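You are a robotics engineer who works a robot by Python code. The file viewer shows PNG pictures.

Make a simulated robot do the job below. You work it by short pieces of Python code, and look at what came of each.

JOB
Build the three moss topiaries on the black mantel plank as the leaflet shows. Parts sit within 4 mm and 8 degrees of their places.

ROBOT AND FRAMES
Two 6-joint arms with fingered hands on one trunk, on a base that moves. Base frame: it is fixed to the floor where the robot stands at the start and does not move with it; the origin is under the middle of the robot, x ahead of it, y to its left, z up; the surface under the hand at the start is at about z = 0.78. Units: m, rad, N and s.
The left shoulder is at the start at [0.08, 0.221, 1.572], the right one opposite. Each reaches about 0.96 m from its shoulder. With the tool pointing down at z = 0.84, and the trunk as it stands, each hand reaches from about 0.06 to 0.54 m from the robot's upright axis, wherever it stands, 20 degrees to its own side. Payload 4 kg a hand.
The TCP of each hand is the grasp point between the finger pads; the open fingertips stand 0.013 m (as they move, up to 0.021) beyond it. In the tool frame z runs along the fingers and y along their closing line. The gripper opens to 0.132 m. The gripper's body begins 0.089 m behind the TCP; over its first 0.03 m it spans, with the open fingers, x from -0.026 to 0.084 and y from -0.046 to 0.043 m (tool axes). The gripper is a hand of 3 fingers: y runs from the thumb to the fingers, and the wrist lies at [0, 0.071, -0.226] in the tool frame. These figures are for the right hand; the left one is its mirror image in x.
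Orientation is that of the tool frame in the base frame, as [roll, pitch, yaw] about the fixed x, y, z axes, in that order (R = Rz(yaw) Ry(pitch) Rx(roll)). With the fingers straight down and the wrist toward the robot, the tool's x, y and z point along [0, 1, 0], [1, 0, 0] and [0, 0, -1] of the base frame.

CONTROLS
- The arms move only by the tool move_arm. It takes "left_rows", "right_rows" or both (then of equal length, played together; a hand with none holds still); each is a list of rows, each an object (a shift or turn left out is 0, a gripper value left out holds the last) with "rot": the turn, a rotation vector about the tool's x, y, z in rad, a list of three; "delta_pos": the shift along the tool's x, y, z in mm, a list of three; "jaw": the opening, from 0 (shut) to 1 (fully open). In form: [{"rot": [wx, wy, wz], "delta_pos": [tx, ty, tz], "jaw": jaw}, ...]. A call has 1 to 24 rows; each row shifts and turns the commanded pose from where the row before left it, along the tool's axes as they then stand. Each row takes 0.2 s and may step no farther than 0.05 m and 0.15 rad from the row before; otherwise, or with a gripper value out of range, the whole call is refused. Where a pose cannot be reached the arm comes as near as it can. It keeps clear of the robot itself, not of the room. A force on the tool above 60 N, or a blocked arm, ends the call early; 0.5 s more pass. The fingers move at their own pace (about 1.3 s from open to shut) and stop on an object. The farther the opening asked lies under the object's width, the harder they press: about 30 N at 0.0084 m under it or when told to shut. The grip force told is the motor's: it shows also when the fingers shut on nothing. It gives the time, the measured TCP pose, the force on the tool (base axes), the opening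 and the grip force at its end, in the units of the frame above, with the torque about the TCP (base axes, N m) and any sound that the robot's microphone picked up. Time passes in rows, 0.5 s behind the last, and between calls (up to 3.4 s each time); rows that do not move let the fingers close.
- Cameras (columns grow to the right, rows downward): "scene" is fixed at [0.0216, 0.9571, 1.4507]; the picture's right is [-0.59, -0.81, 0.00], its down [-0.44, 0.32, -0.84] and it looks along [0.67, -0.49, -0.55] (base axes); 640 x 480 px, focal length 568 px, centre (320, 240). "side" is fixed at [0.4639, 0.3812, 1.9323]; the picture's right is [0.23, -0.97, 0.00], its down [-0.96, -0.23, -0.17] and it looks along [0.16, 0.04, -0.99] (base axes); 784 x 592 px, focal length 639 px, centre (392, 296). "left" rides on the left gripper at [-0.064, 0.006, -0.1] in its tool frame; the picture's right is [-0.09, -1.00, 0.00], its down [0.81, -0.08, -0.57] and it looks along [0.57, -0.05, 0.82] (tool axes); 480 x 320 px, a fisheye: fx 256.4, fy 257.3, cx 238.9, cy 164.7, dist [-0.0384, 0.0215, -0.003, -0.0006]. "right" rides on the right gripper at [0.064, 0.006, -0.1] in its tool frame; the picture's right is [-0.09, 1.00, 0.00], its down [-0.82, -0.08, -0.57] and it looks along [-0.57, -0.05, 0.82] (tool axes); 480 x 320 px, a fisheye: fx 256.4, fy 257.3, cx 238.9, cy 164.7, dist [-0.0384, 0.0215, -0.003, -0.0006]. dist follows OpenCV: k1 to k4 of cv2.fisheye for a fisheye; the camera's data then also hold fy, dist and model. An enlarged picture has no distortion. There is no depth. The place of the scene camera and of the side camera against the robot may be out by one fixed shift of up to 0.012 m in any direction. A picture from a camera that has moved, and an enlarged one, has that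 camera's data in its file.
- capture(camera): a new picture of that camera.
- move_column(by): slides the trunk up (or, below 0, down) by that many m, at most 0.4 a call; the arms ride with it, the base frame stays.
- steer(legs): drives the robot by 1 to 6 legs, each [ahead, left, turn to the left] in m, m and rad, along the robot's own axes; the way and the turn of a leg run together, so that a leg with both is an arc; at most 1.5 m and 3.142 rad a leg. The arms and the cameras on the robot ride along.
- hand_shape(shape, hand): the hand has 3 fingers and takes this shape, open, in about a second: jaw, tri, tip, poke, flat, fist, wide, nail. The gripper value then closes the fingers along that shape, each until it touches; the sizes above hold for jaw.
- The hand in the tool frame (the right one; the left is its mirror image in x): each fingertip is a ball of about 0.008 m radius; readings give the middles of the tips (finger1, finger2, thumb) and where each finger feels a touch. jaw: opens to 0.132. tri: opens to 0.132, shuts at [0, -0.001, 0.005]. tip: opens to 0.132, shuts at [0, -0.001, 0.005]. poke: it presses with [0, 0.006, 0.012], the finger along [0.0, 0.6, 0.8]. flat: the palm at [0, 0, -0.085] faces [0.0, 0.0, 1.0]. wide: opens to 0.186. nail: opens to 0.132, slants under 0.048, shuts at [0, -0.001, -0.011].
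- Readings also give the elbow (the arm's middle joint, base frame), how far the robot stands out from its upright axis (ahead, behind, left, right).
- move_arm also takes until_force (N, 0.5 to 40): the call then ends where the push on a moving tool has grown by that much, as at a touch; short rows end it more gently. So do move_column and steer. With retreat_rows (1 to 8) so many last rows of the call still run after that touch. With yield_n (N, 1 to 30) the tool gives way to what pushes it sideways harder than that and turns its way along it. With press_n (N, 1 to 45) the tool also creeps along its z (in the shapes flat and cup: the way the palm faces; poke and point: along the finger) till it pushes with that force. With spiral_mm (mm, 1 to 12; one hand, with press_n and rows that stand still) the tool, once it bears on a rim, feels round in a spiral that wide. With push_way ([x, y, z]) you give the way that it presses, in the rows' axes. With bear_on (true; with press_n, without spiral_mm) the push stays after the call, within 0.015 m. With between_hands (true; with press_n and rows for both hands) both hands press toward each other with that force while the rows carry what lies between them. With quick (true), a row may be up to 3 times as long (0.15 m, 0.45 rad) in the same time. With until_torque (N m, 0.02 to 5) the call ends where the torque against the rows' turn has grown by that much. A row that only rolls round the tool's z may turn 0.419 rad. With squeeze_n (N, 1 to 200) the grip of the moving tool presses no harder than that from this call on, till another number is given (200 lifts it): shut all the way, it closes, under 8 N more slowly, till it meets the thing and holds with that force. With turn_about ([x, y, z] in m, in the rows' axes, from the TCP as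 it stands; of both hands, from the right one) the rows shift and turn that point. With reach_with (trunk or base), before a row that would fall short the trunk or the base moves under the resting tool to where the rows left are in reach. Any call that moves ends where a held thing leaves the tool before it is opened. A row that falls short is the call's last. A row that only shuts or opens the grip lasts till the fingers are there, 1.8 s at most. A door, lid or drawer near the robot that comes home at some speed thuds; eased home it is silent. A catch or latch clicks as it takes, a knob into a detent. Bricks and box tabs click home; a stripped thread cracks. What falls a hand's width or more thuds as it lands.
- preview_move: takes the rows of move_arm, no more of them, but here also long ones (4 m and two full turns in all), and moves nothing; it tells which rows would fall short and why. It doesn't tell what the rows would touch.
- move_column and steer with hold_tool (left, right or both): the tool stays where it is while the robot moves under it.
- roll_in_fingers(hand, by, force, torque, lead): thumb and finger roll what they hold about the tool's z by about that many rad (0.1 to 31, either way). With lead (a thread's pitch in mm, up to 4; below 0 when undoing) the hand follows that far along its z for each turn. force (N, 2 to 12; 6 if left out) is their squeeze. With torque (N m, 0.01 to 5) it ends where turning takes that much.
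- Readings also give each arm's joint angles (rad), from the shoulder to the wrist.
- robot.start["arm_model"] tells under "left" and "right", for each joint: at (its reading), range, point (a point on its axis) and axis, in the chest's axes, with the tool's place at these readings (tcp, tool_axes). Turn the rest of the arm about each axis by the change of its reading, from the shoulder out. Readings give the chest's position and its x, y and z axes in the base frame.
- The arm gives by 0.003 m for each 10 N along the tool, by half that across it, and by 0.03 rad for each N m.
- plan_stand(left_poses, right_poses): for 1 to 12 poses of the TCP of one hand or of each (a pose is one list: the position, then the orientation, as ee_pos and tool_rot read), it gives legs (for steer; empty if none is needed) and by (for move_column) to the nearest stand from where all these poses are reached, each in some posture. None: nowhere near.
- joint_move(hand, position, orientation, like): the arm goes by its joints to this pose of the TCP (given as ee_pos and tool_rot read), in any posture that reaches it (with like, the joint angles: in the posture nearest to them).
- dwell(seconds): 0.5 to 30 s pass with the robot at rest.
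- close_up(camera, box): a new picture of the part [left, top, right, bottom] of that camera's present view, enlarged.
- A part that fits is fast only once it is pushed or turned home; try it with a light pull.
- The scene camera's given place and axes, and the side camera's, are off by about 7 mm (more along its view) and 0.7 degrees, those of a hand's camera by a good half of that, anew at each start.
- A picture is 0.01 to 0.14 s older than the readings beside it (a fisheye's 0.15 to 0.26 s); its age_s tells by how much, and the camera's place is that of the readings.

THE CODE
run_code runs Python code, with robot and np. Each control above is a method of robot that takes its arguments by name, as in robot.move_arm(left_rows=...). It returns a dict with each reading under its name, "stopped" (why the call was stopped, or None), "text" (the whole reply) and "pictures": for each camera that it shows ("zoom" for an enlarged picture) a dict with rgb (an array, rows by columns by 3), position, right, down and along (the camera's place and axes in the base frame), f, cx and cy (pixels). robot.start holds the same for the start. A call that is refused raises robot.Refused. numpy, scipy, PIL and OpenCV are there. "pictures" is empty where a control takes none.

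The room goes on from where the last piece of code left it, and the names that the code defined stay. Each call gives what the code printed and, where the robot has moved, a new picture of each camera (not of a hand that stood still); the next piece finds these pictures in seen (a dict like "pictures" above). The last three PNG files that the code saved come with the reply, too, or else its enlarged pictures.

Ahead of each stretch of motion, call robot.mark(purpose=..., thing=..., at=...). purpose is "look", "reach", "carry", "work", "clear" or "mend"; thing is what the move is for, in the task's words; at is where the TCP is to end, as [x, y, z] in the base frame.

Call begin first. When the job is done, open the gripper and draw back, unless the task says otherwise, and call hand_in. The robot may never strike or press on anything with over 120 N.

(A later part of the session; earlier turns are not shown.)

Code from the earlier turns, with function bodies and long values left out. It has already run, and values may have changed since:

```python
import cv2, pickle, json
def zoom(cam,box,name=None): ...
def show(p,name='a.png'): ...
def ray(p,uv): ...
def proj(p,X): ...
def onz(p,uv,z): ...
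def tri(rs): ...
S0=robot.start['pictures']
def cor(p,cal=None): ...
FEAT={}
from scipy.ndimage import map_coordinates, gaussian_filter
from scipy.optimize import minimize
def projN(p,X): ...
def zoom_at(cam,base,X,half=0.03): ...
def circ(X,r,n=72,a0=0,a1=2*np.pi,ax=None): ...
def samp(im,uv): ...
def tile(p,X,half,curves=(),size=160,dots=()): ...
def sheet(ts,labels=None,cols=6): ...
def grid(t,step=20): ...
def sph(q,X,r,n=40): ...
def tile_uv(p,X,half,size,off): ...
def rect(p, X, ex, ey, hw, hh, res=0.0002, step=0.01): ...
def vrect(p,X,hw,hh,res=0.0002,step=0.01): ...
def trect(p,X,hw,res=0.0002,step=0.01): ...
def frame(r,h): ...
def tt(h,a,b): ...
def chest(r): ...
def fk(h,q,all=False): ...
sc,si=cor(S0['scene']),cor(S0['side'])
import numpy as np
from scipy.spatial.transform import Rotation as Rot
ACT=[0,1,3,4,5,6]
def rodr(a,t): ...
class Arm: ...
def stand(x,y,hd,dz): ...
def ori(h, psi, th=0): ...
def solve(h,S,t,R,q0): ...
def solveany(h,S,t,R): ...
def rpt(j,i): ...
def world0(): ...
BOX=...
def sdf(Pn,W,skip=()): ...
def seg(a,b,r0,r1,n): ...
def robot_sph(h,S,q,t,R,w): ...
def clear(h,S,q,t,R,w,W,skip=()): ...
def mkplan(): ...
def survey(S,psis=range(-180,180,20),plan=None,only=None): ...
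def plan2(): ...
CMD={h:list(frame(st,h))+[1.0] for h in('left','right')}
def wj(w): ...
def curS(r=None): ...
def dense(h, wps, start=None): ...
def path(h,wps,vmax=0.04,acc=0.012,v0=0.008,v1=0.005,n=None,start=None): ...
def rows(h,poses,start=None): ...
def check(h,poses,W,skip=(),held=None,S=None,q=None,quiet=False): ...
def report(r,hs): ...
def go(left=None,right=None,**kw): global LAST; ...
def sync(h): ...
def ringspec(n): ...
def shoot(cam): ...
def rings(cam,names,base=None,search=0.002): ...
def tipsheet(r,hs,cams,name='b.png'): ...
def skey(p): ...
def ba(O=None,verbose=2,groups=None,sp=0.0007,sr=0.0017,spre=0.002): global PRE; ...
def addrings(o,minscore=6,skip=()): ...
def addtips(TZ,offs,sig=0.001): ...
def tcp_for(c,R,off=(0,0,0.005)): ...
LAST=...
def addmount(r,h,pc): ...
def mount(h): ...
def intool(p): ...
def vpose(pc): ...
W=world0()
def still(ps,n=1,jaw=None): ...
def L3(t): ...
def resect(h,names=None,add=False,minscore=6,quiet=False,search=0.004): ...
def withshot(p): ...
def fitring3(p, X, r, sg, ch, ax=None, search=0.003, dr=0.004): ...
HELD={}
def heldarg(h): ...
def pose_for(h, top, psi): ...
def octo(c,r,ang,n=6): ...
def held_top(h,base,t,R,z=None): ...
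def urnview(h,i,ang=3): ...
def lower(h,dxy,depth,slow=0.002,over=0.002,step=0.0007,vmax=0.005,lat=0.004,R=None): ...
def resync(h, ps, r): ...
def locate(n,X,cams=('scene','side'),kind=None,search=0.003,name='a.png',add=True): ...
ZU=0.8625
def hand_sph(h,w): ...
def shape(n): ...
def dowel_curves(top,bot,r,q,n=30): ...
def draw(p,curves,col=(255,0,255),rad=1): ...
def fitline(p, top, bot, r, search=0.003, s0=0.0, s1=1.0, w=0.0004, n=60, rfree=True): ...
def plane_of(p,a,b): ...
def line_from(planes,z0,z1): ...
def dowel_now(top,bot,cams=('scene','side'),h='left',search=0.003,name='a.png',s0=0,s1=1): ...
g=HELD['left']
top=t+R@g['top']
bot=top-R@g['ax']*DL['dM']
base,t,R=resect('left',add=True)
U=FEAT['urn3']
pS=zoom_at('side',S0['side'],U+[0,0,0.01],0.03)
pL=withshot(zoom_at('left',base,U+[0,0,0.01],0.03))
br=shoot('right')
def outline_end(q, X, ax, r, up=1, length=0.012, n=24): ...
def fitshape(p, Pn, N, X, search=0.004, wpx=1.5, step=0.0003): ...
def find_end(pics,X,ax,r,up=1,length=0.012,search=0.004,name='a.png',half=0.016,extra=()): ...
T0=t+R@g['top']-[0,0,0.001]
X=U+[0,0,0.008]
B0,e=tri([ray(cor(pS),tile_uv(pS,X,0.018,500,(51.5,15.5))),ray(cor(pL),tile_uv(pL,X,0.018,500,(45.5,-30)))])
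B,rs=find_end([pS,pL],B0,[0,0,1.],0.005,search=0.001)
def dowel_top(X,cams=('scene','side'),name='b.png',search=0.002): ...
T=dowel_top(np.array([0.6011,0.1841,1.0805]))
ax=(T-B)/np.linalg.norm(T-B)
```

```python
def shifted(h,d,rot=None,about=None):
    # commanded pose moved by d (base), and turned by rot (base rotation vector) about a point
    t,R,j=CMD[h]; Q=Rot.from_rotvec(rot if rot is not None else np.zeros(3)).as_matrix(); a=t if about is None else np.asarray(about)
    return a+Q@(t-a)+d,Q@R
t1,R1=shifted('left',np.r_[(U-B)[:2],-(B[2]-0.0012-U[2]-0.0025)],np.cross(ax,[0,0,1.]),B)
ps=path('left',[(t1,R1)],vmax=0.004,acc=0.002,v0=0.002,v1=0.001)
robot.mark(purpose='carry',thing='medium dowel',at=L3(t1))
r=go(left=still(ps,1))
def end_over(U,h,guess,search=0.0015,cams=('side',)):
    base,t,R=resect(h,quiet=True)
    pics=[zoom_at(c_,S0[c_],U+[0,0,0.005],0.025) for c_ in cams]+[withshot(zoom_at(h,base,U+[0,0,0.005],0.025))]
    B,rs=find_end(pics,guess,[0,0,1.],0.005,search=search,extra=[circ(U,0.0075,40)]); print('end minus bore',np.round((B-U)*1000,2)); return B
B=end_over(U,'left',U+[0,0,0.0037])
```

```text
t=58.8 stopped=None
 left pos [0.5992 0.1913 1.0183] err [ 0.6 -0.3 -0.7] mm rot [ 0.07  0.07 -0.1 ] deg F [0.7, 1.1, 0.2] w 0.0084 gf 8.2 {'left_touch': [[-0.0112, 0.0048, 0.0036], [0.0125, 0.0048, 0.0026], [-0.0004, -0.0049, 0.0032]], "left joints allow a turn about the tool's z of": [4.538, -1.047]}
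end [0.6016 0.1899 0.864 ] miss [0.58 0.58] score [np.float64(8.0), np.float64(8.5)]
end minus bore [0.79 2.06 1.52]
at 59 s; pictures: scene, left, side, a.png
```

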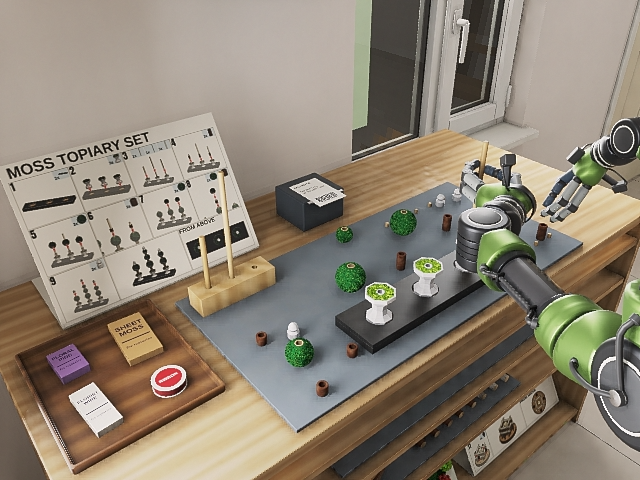

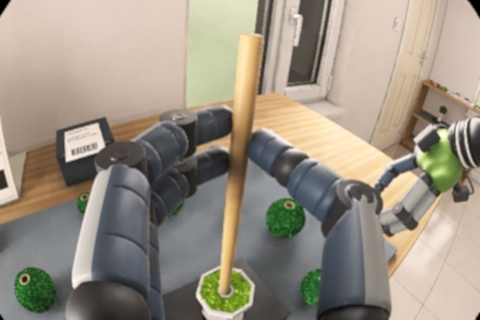

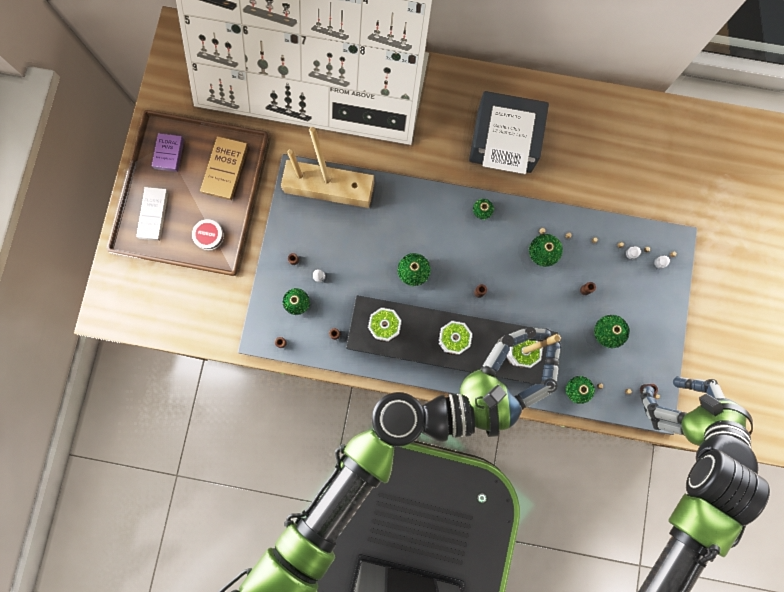

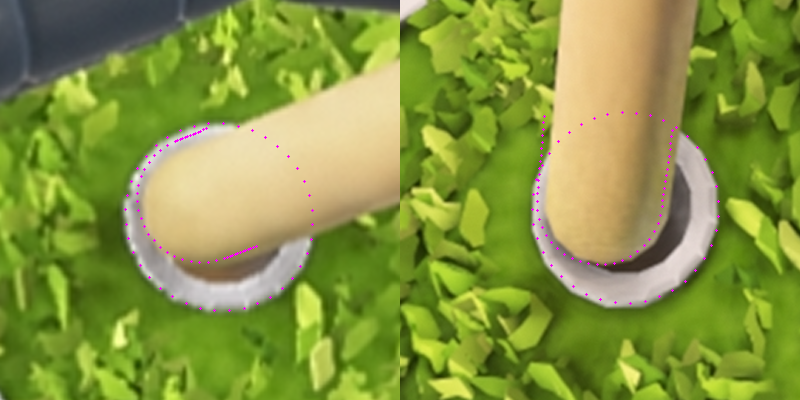

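```python
t0,R0,j=CMD['left']; d=np.array([-0.0002,-0.0013,0])
ps=[(t0+d*k/3,R0,j) for k in(1,2,3)]+[(t0+d-[0,0,z],R0,j) for z in np.cumsum([0.5,1,1,1.5,2,3,4,5,5,5,5,4,4,3,2,1.5,1.2,1,1,1,1])/1000]
print(len(ps),ps[-1][0])
robot.mark(purpose='carry',thing='medium dowel',at=L3(ps[-1][0]))
r=go(left=ps,until_force=3); resync('left',ps,r); print(r.get('left_touch'), [l for l in r['text'].split('\n') if 'sound' in l or 'click' in l])
t,R=frame(LAST,'left'); T=dowel_top(t+R@[-0.0526,-0.0002,0.0022],search=0.003); print('above urn',T[2]-ZU,(T-U)[:2]*1000)
```

```text
24 [0.5984 0.1903 0.9663]
t=64.2 stopped=stopped in row 24 (left hand): the force on the tool changed by as much as was asked; the commanded pose now lies on the row's line, as far along as the tool got
 left pos [0.5987 0.1904 0.9673] err [0.3 0.1 1. ] mm rot [ 0.08  0.25 -0.1 ] deg F [0.8, -0.2, 1.0] w 0.0074 gf 7.7 {'left_touch': [[-0.0112, 0.0053, 0.003], [0.0117, 0.0051, 0.0031], [-0.0003, -0.0045, 0.0033]], "left joints allow a turn about the tool's z of": [4.538, -1.047], 'stopped in row 24 (left hand)': "the force on the tool changed by as much as was asked; the commanded pose now lies on the row's line, as far along as the tool got"}
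[[-0.0112, 0.0053, 0.003], [0.0117, 0.0051, 0.0031], [-0.0003, -0.0045, 0.0033]] []
dowel top [0.5998 0.1882 1.0222] miss [0.11 0.11]
above urn 0.1596916264741277 [-1.0041  0.3436]
at 64 s; pictures: scene, left, side, b.png
```

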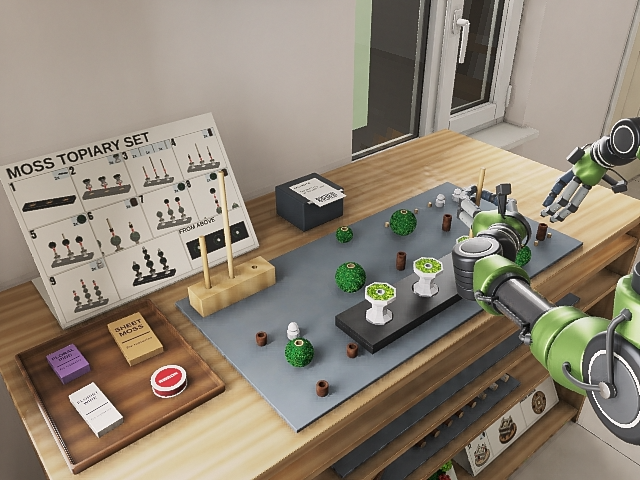

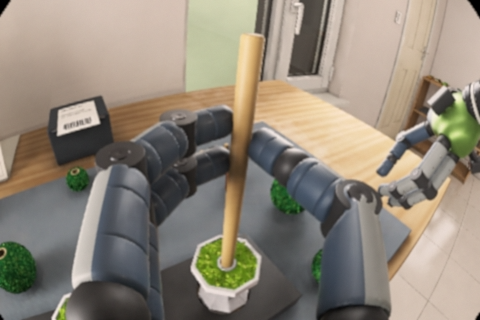

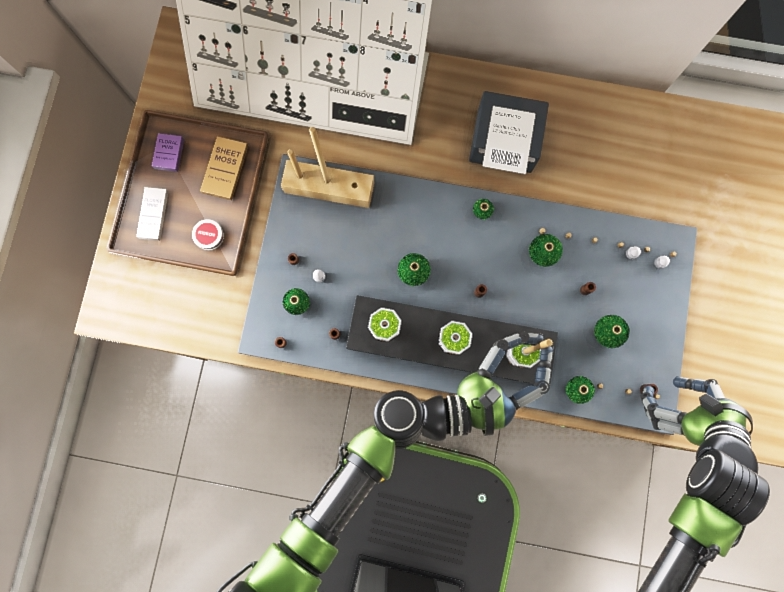

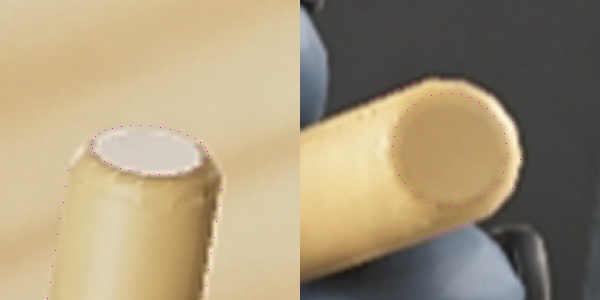

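```python
DL={'dS':0.150,'dM':0.2097,'dL':0.258}
W['dM']=np.r_[U[:2],T[2]-DL['dM']]
t0,R0,_=CMD['left']
Rd=ori('left',92,-90); tg=tcp_for(np.r_[0.8212,0.5911,0.95],Rd,(0,-0.0003,0.0047))+[-0.0005,-0.001,0]; tp=tg-Rd[:,2]*0.04
ps=[(t0,R0,wj(0.030))]
ps+=path('left',[(t0-R0[:,2]*0.045,None,None,0.025),(tp-Rd[:,2]*0.04,Rd,wj(0.028),0.035),(tp,Rd)],start=ps[-1],vmax=0.045,v1=0.003)
q=check('left',ps,W); q=check('left',ps[4:],W)
```

```text
left n=15 ikerr 0.0000 margin 0.72(J2@3) dq 0.15 clear 9mm dM@0  q [ 0.52  0.05  0.    1.27  1.67 -1.19 -0.27]
left n=11 ikerr 0.0000 margin 0.73(J2@0) dq 0.14 clear 32mm dL@10  q [ 0.52  0.05  0.    1.27  1.67 -1.19 -0.27]
at 64 s; pictures: none, as the robot has not moved
```

```python
robot.mark(purpose='reach',thing='long dowel',at=L3(tp))
r=go(left=ps)
def dowel_in_tool(n,h='left',xy=None):
    t,R=frame(LAST,h); xy=FEAT[n][:2] if xy is None else xy
    p=zoom(h,[190,10,300,240]); addmount(LAST,h,p); top=np.r_[xy,min(FEAT[n][2]-0.003,t[2]+0.05)]; bot=np.r_[xy,0.84]
    a,b,rr,s,e=fitline(intool(p),R.T@(top-t),R.T@(bot-t),0.005,0.004); k=-a[0]/(b[0]-a[0]); m=a+k*(b-a)
    print('dowel in tool',m,'dia %.2f score %.1f'%(rr*2000,s),'by reading',R.T@(np.r_[xy,t[2]]-t)); show(draw(intool(p),dowel_curves(a,b,rr,cor(intool(p)))),'a.png'); return m
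m=dowel_in_tool('dL')
TOP={}
TOP[3]=dowel_top(T,name=None); locate('urn3b',U,kind='urn',name=None,add=False)
TZ=tipsheet(LAST,['left'],['scene','side'])
```

```text
t=68.5 stopped=None
 left pos [0.7779 0.5881 0.9494] err [ 1.9 -0.7 -0.6] mm rot [ 0.17  0.14 -0.05] deg F [0.1, 0.3, 1.1] w 0.0289 gf 0.1 {"left joints allow a turn about the tool's z of": [4.014, -1.396]}
dowel in tool [0.     0.0012 0.0435] dia 9.70 score 7.0 by reading [-0.0001  0.0014  0.0435]
dowel top [0.6009 0.1873 1.0222] miss [0.11 0.11]
  scene [0.6004 0.1884 0.8625] dia 15.5 score 5.5
  side [0.6007 0.1879 0.8625] dia 15.0 score 7.6
urn3b [0.6008 0.1878 0.862 ] [0. 0.]
at 68 s; pictures: scene, left, side, a.png, b.png
```

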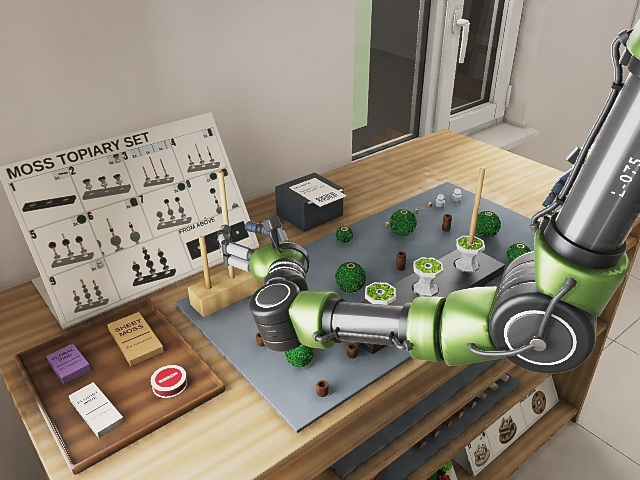

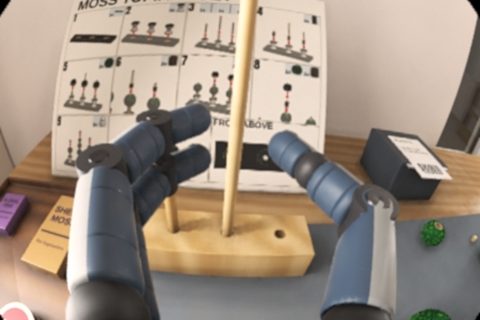

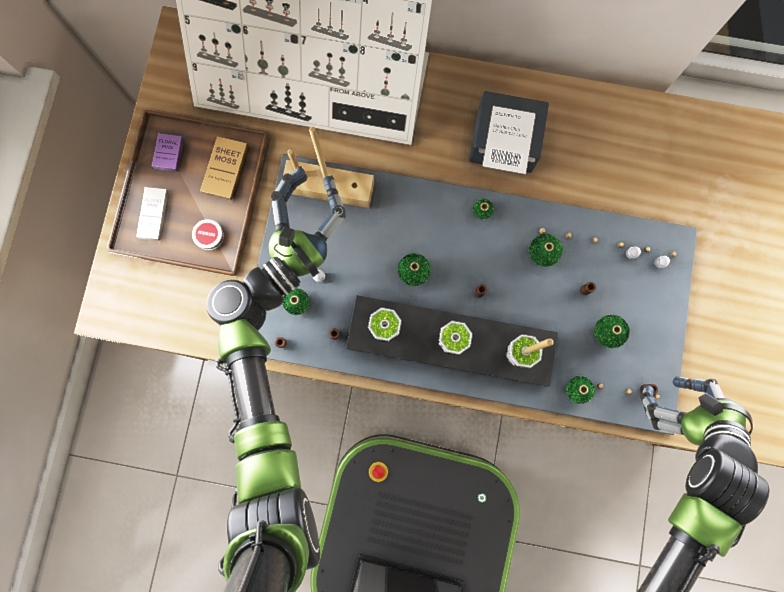

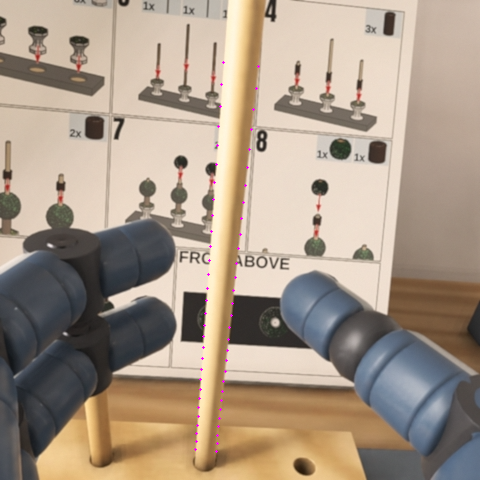

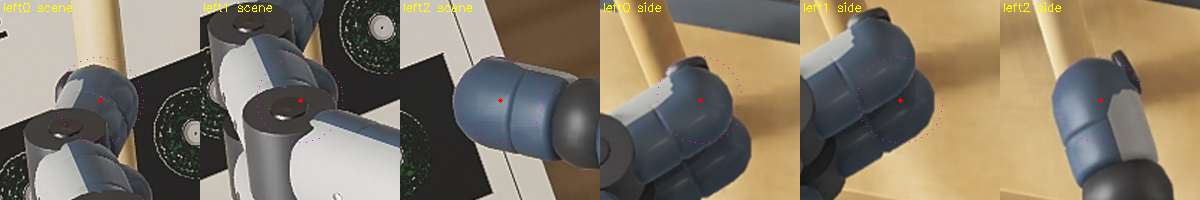

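```python
t0,R0,_=CMD['left']; tg2=t0+R0@[0,0.001,0.039]
ps=still(path('left',[(tg2,R0)],vmax=0.02,acc=0.006,v1=0.003),1,0.0)
check('left',ps[:-1],W,('dL',))
robot.mark(purpose='reach',thing='long dowel',at=L3(tg2))
r=go(left=ps,squeeze_n=8)
a,b=dowel_now(FEAT['dL']-[0,0,0.003],np.r_[FEAT['dL'][:2],0.835])
t0,R0,_=CMD['left']; t,R=frame(LAST,'left')
HELD['left']=dict(n='dL',top=R.T@(a+[0,0,0.003]-t),ax=R.T@((a-b)/np.linalg.norm(a-b)),th=-90); print(HELD['left'])
U=FEAT['urn2']
t1,R1=pose_for('left',np.r_[U[:2],ZU+0.008+DL['dL']],66)
ps=path('left',[(t0+[0,0,0.085],None,None,0.03),(t1+[0,0,0.022],R1,None,0.02),(t1,R1)],vmax=0.04,acc=0.005,v0=0.004,v1=0.002); ps=still(ps,1)
check('left',ps,W,('dL','rack','mat','table'),heldarg('left'))
```

```text
left n=5 ikerr 0.0000 margin 0.83(J6@0) dq 0.05 clear 10mm dS@3  q [ 0.47  0.16  0.    1.14  1.69 -1.15 -0.3 ]
t=71.0 stopped=None
 left pos [0.8172 0.5929 0.9494] err [ 2.2  1.7 -0.6] mm rot [ 0.17  0.14 -0.05] deg F [0.6, -1.0, 0.0] w 0.0073 gf 8.1 {'left_mean force': [0.27, -0.06, 0.07], 'left_touch': [[-0.0124, 0.0058, 0.0039], [0.0108, 0.0052, 0.0056], [0.0001, -0.0047, 0.0045]], 'right_mean force': [0.0, -0.15, -0.22], "left joints allow a turn about the tool's z of": [4.014, -1.396]}
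  scene [3.23 0.48 4.91]
  side [3.9  0.9  5.73]
line [0.8203 0.595  1.043 ] [0.8208 0.5918 0.835 ] tilt deg [-0.1385  0.893 ]
{'n': 'dL', 'top': array([-0.0966,  0.0023,  0.003 ]), 'ax': array([-0.9998,  0.0187, -0.0042]), 'th': -90}
left n=20 ikerr 0.0000 margin 0.52(J4@15) dq 0.09 clear 20mm dS@0 held 8mm urnB@18 q [-0.   -0.49  0.    1.99  1.58 -1.11 -0.07]
at 71 s; pictures: scene, left, side, a.png
```

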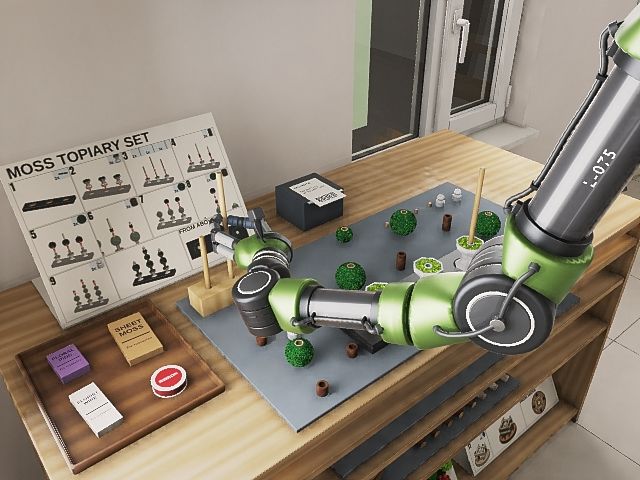

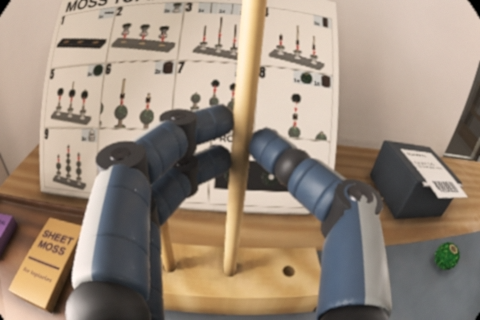

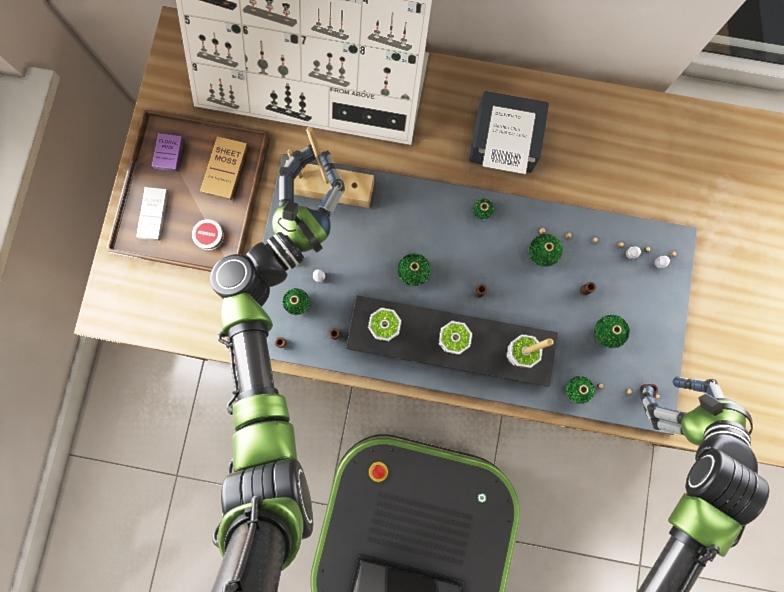

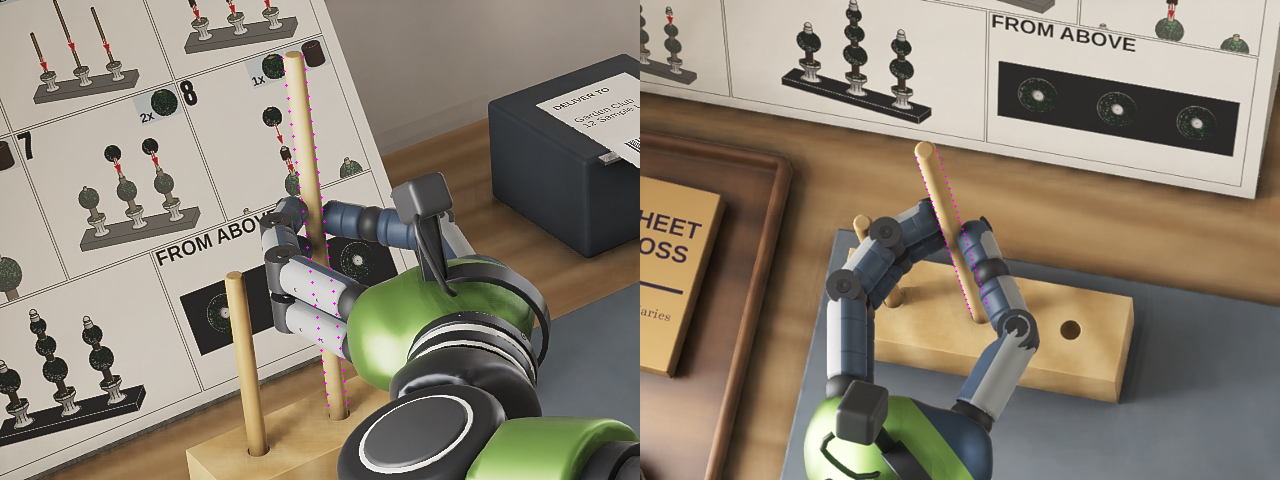

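```python
ERRLOG=[]
_go=go
def go(left=None,right=None,**kw):
    pre={h:(np.array(LAST[h+'_joint angles']),[tuple(CMD[h])]+list(ps)) for h,ps in(('left',left),('right',right)) if ps}; S=curS()
    r=_go(left,right,**kw)
    for h,(q,ps) in pre.items():
        Q=[]
        for t,R,j in ps: q,e=solve(h,S,t,R,q); Q.append(q)
        Q=np.array(Q); t,R=frame(r,h)
        ERRLOG.append(dict(h=h,Q=Q,cmd=ps[-1][:2],meas=(t,R),qm=np.array(r[h+'_joint angles']),stopped=r['stopped'],S=curS(r)))
        k=len(Q)-1; dirs=[]
        for i in ACT:
            d=Q[-1,i]-Q[:,i]; big=np.nonzero(np.abs(d)>0.004)[0]; dirs.append(int(np.sign(d[big[-1]])) if len(big) else 0)
        print('  last joint ways',dirs,'q read - q cmd (mrad)',np.round((np.array(r[h+'_joint angles'])-Q[-1])[ACT]*1000,0))
    return r
robot.mark(purpose='carry',thing='long dowel',at=L3(t1))
r=go(left=ps); print(r.get('left_touch'))
t,R=frame(LAST,'left'); g=HELD['left']; top=t+R@g['top']; bot=top-R@g['ax']*DL['dL']
T=dowel_top(top,search=0.004)
base,t,R=resect('left',add=True)
pS=zoom_at('side',S0['side'],U+[0,0,0.01],0.03); pL=withshot(zoom_at('left',base,U+[0,0,0.01],0.03)); pC=zoom_at('scene',S0['scene'],U+[0,0,0.01],0.03)
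show(np.hstack([tile(p,U+[0,0,0.008],0.018,[circ(U,0.0075,60)],400) for p in(pS,pL,pC)]),'a.png')
```

```text
t=75.7 stopped=None
 left pos [0.5919 0.308  1.0332] err [-0.2  0.1  1.3] mm rot [-0.12  0.29 -0.  ] deg F [0.2, 0.6, -0.2] w 0.0073 gf 8.5 {'left_touch': [[-0.0127, 0.0047, 0.0055], [0.0107, 0.0049, 0.0038], [-0.0004, -0.0053, 0.0051]], "left joints allow a turn about the tool's z of": [4.363, -1.396]}
  last joint ways [-1, -1, -1, 1, 1, -1] q read - q cmd (mrad) [ 5. -7. 12. -3. -9.  9.]
[[-0.0127, 0.0047, 0.0055], [0.0107, 0.0049, 0.0038], [-0.0004, -0.0053, 0.0051]]
dowel top [0.598  0.3053 1.1294] miss [0.15 0.15]
left resect ['urn2'] cost 2.0 corr [ 1.2 -0.8  0.5] tcp [0.5926 0.3079 1.032 ] vs cmd [ 0.5 -0.1  0.1] [-0.2   0.18 -0.05]
at 76 s; pictures: scene, left, side, b.png, a.png
```

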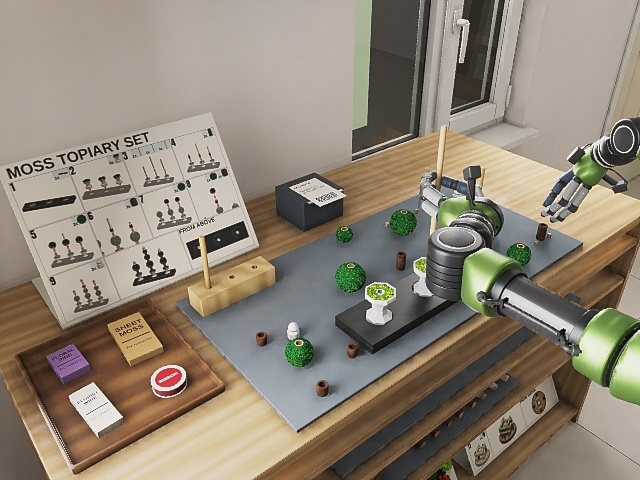

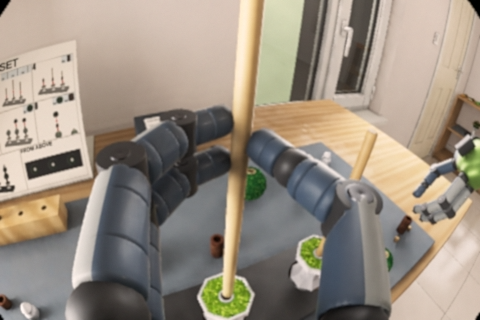

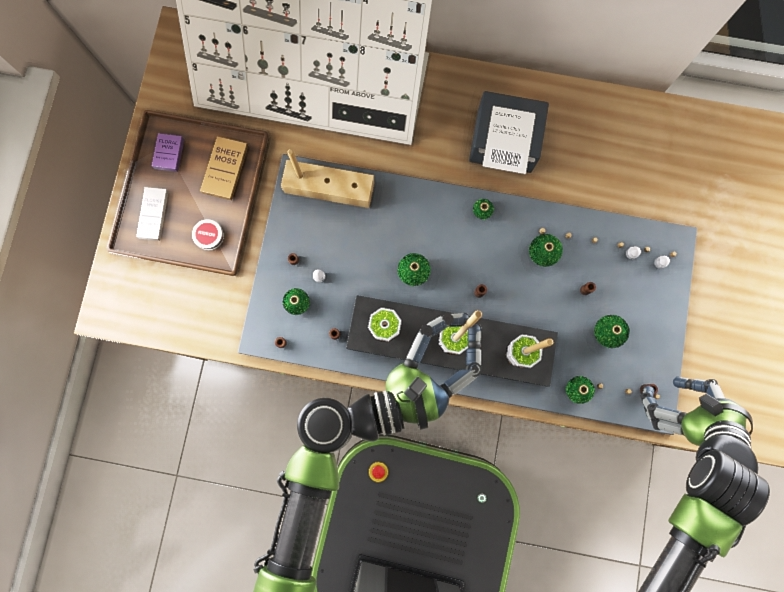

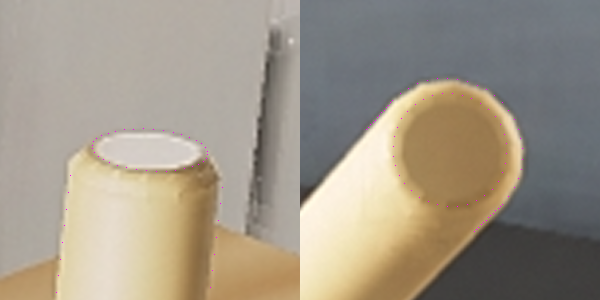

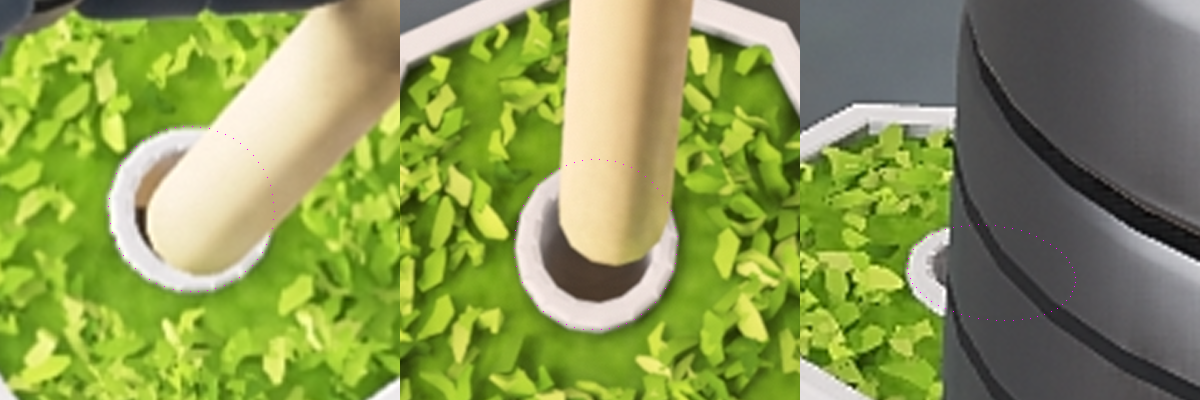

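```python
X=U+[0,0,0.008]
B0,e=tri([ray(cor(pS),tile_uv(pS,X,0.018,400,(2,18))),ray(cor(pL),tile_uv(pL,X,0.018,400,(15,13)))]); print(B0,e)
B,rs=find_end([pS,pL],B0,[0,0,1.],0.005,search=0.0007)
zb=T[2]-DL['dL']+0.0012
print('end minus bore',(B-U)*1000,[np.round((o+d*(zb-o[2])/d[2]-U)*1000,2) for o,d in rs])
B=np.mean([o+d*(zb-o[2])/d[2] for o,d in rs],0)
ax=(T-B)/np.linalg.norm(T-B); print('tilt',np.degrees(ax[:2]))
```

```text
[0.5937 0.3063 0.8707] [np.float64(0.00013696729140478728), np.float64(0.00013696729140460587)]
end [0.5934 0.3065 0.8727] miss [0.02 0.02] score [np.float64(9.2), np.float64(9.6)]
end minus bore [-1.942  -0.4444 10.3732] [array([-1.91, -0.44, 10.21]), array([-1.88, -0.5 , 10.21])]
tilt [ 1.004  -0.2612]
at 76 s; pictures: a.png
```

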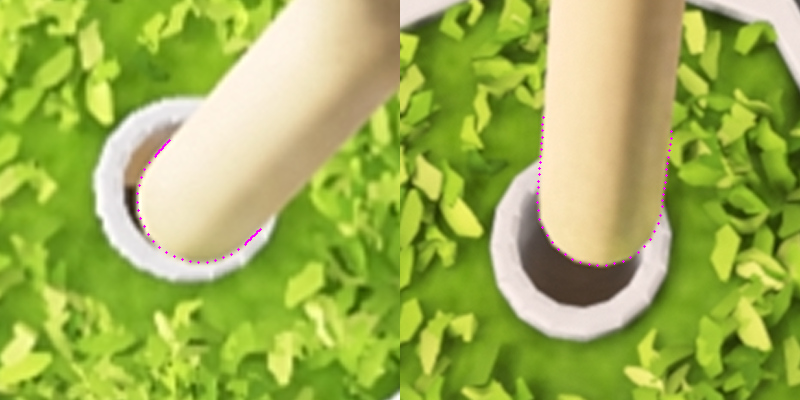

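```python
t1,R1=shifted('left',np.r_[(U-B)[:2],-(B[2]-0.0012-U[2]-0.003)],np.cross(ax,[0,0,1.]),B)
ps=path('left',[(t1,R1)],vmax=0.003,acc=0.002,v0=0.002,v1=0.001)
robot.mark(purpose='carry',thing='long dowel',at=L3(t1))
r=go(left=still(ps,1))
def end_over(U,h,n,Tg,search=0.0015,guess=(0,0)):
    T=dowel_top(Tg,name=None,search=0.003); zb=T[2]-DL[n]+0.0012
    base,t,R=resect(h,quiet=True)
    pics=[zoom_at('side',S0['side'],U+[0,0,0.005],0.025),withshot(zoom_at(h,base,U+[0,0,0.005],0.025))]; out=[];ts=[]
    for p in pics:
        q=cor(p); X=np.r_[U[:2]+guess,zb]; Pn,N=outline_end(q,X,[0,0,1.],0.005,1,0.016,32); uv,s=fitshape(p,Pn,N,X,search,step=0.0002); Y=onz(q,uv,zb); out.append(Y)
        t_=tile(p,Y,0.016,[],400); sc_=400/(2*0.016/((Y-q['position'])@q['along'])*q['f'])
        for C in [Pn-X+Y,circ(U,0.0075,40)]:
            for a in (projN(q,C)-proj(q,Y))*sc_+199.5: cv2.circle(t_,(int(round(a[0])),int(round(a[1]))),1,(255,0,255),-1)
        ts.append(t_); print(' ',p['cam'],np.round((Y-U)*1000,2),round(s,1))
    show(np.hstack(ts),'a.png'); B=np.mean(out,0); ax=(T-B)/np.linalg.norm(T-B); print('tilt',np.degrees(ax[:2])); return B,ax
B,ax=end_over(U,'left','dL',np.r_[U[:2],ZU+0.003+DL['dL']])
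```

```text
t=76.7 stopped=None
 left pos [0.5931 0.3096 1.0259] err [1.9 0.5 0.1] mm rot [-0.03  0.32 -0.13] deg F [0.1, 0.2, -0.4] w 0.0073 gf 8.3 {'left_touch': [[-0.0118, 0.0047, 0.0054], [0.0106, 0.0047, 0.0035], [-0.0002, -0.0049, 0.0045]], "left joints allow a turn about the tool's z of": [4.363, -1.396]}
  last joint ways [1, 0, -1, 1, -1, -1] q read - q cmd (mrad) [-1. -7. 14. -5.  0. 12.]
dowel top [0.5962 0.3056 1.1232] miss [0.09 0.09]
  side [-0.97  0.08  4.08] 8.9
  left [-0.39 -0.29  4.08] 10.1
tilt [ 0.3362 -0.2858]
at 77 s; pictures: scene, left, side, a.png
```

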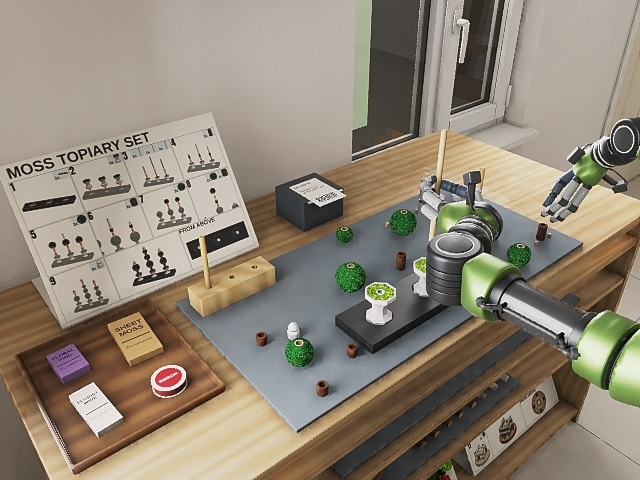

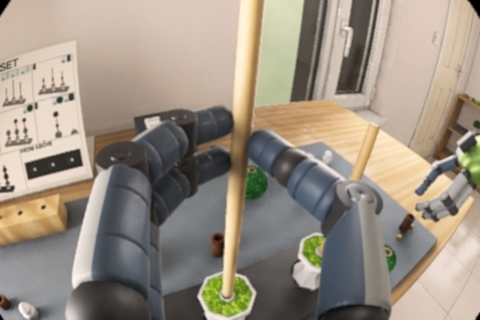

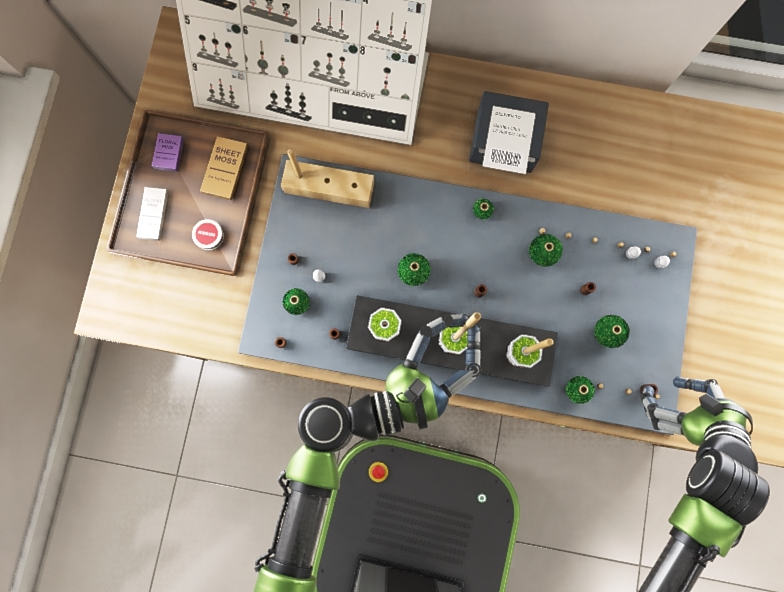

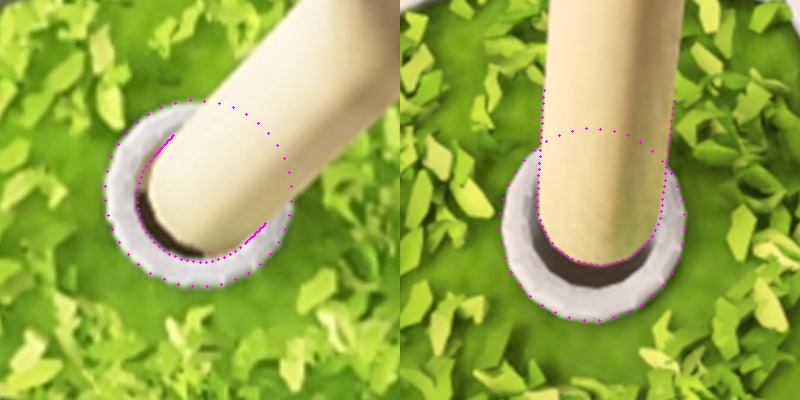

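```python
def feed(h,d,depth,first=(1,1,1.2,1.5,2,3),last=(3,2,1.3,1,0.8,0.8,0.8,0.8),over=0.002,vmax=5):
    t0,R0,j=CMD[h]; mid=(depth+over)*1000-sum(first)-sum(last); n=int(np.ceil(mid/vmax)); st_=list(first)+[mid/n]*n+list(last)
    return [(t0+np.r_[np.asarray(d)*min(1,(i+1)/2),-z],R0,j) for i,z in enumerate(np.cumsum(st_)/1000)]
ps=feed('left',[0.0002,0.0001],0.053); print(len(ps))
robot.mark(purpose='carry',thing='long dowel',at=L3(ps[-1][0]))
r=go(left=ps,until_force=3); resync('left',ps,r)
T=dowel_top(np.r_[U[:2],ZU+0.208],search=0.003); print('above urn',T[2]-ZU,(T-U)[:2]*1000)
```

```text
21
t=81.3 stopped=stopped in row 21 (left hand): the force on the tool changed by as much as was asked; the commanded pose now lies on the row's line, as far along as the tool got
 left pos [0.5918 0.3094 0.9732] err [0.4 0.2 2.4] mm rot [-0.06  0.22 -0.13] deg F [-0.3, 0.1, 2.4] w 0.0074 gf 7.6 {'left_touch': [[-0.0123, 0.0049, 0.0043], [0.0118, 0.0051, 0.0027], [0.0003, -0.0058, 0.0045]], "left joints allow a turn about the tool's z of": [4.363, -1.222], 'stopped in row 21 (left hand)': "the force on the tool changed by as much as was asked; the commanded pose now lies on the row's line, as far along as the tool got"}
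  last joint ways [0, 1, -1, 1, -1, -1] q read - q cmd (mrad) [ 0. -8. 21. -6. -0. 16.]
dowel top [0.5958 0.3058 1.0701] miss [0.15 0.15]
above urn 0.20764050383934074 [ 0.4744 -1.1492]
at 81 s; pictures: scene, left, side, b.png
```

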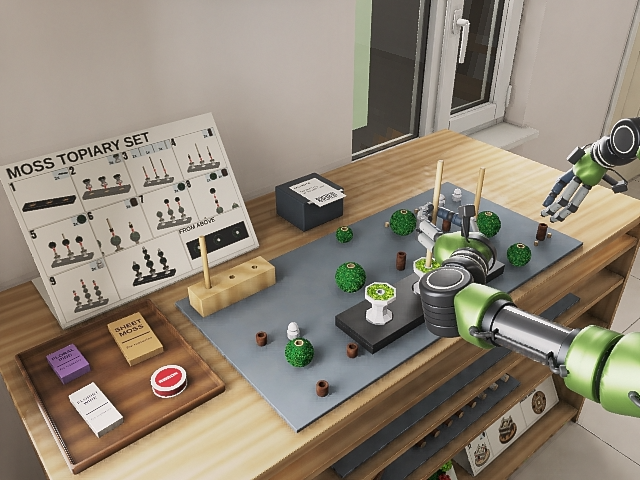

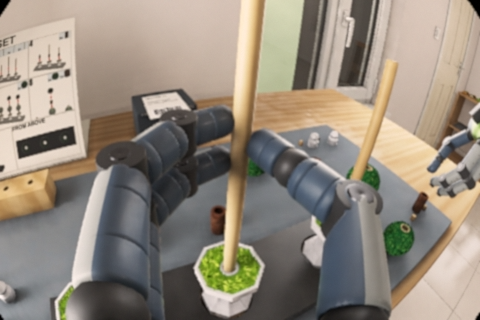

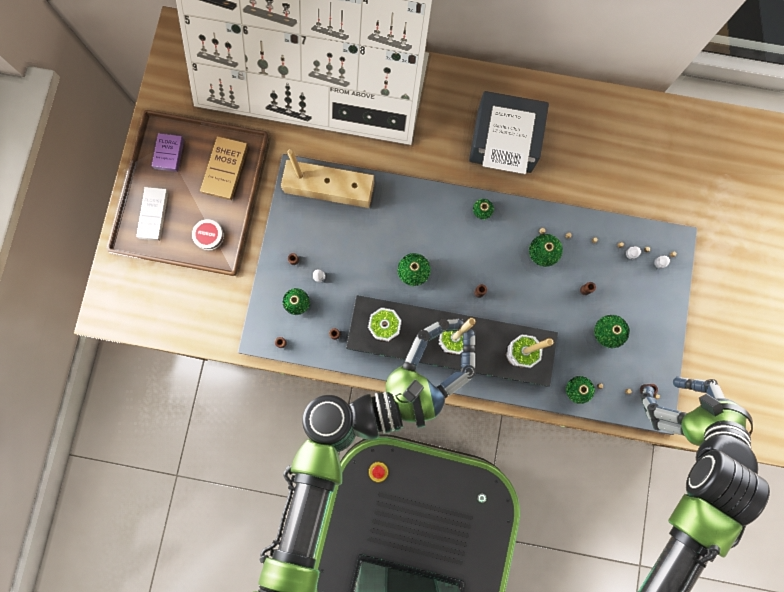

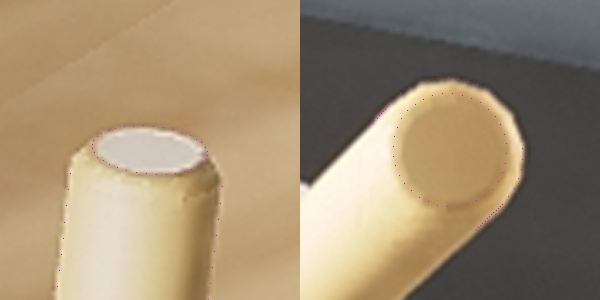

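```python
print(onz(si,(108,250),0.8),onz(si,(236,276),0.8),onz(si,(270,119),0.8),onz(si,(145,111),0.8))
BOX.append(('tray',[0.74,0.835,0.80],[0.16,0.135,0.02],0.053))
W['dL']=np.r_[U[:2],T[2]-DL['dL']]
t0,R0,_=CMD['left']
Rd=ori('left',92,-90); tg=tcp_for(np.r_[0.8185,0.6413,0.917],Rd,(0,-0.0003,0.0047))+[-0.0015,-0.0005,0.0005]; tp=tg-Rd[:,2]*0.035
ps=[(t0,R0,wj(0.030))]
ps+=path('left',[(t0-R0[:,2]*0.045,None,None,0.025),(np.r_[0.64,0.50,0.965],ori('left',80,-90),None,0.05),(tp-Rd[:,2]*0.03,Rd,wj(0.028),0.03),(tp,Rd)],start=ps[-1],vmax=0.045,v1=0.003)
q=check('left',ps,W); q=check('left',ps[4:],W); check('left',path('left',[(tg,Rd)],start=ps[-1]),W,('dS',),q=q)
```

```text
[0.6108 0.9509 0.8   ] [0.6191 0.7123 0.8   ] [0.9232 0.7326 0.8   ] [0.8834 0.9655 0.8   ]
left n=14 ikerr 0.0000 margin 0.54(J6@6) dq 0.14 clear 10mm dL@0  q [ 0.62  0.19  0.    0.99  1.68 -1.31 -0.4 ]
left n=10 ikerr 0.0000 margin 0.54(J6@2) dq 0.14 clear 27mm tray@9  q [ 0.62  0.19  0.    0.99  1.68 -1.31 -0.4 ]
left n=3 ikerr 0.0000 margin 0.71(J6@0) dq 0.07 clear 15mm tray@2  q [ 0.58  0.29  0.    0.84  1.71 -1.27 -0.45]
at 81 s; pictures: none, as the robot has not moved
```

```python
robot.mark(purpose='reach',thing='short dowel',at=L3(tp))
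r=go(left=ps)
m=dowel_in_tool('dS',xy=np.array([0.8185,0.6413]))
TOP[2]=dowel_top(T,name=None); locate('urn2b',U,kind='urn',name=None,add=False)
```

```text
t=83.5 stopped=None
 left pos [0.5642 0.352  0.9726] err [-213.1 -287.7   55.1] mm rot [  1.05  -0.57 -24.17] deg F [0.1, 0.8, -0.9] w 0.0305 gf 0.1 {'left hand out of reach, approached as far as the arm can': "row 5 (row 5: the arm would meet the robot's body; short by 0.046 m and 0.052 rad)", "left joints allow a turn about the tool's z of": [4.189, -1.396]}
  last joint ways [-1, 1, -1, 1, 1, -1] q read - q cmd (mrad) [-388. -708.  835.  -49.  -19.  113.]
dowel in tool [0.     0.3618 0.1297] dia 10.00 score 0.0 by reading [0.008  0.3638 0.1263]
dowel top [0.5956 0.3072 1.0702] miss [0.16 0.16]
  scene [0.5992 0.3065 0.8624] dia 14.0 score 0.6
  side [0.5954 0.307  0.8624] dia 15.1 score 7.8
at 84 s; pictures: scene, left, side, a.png
```

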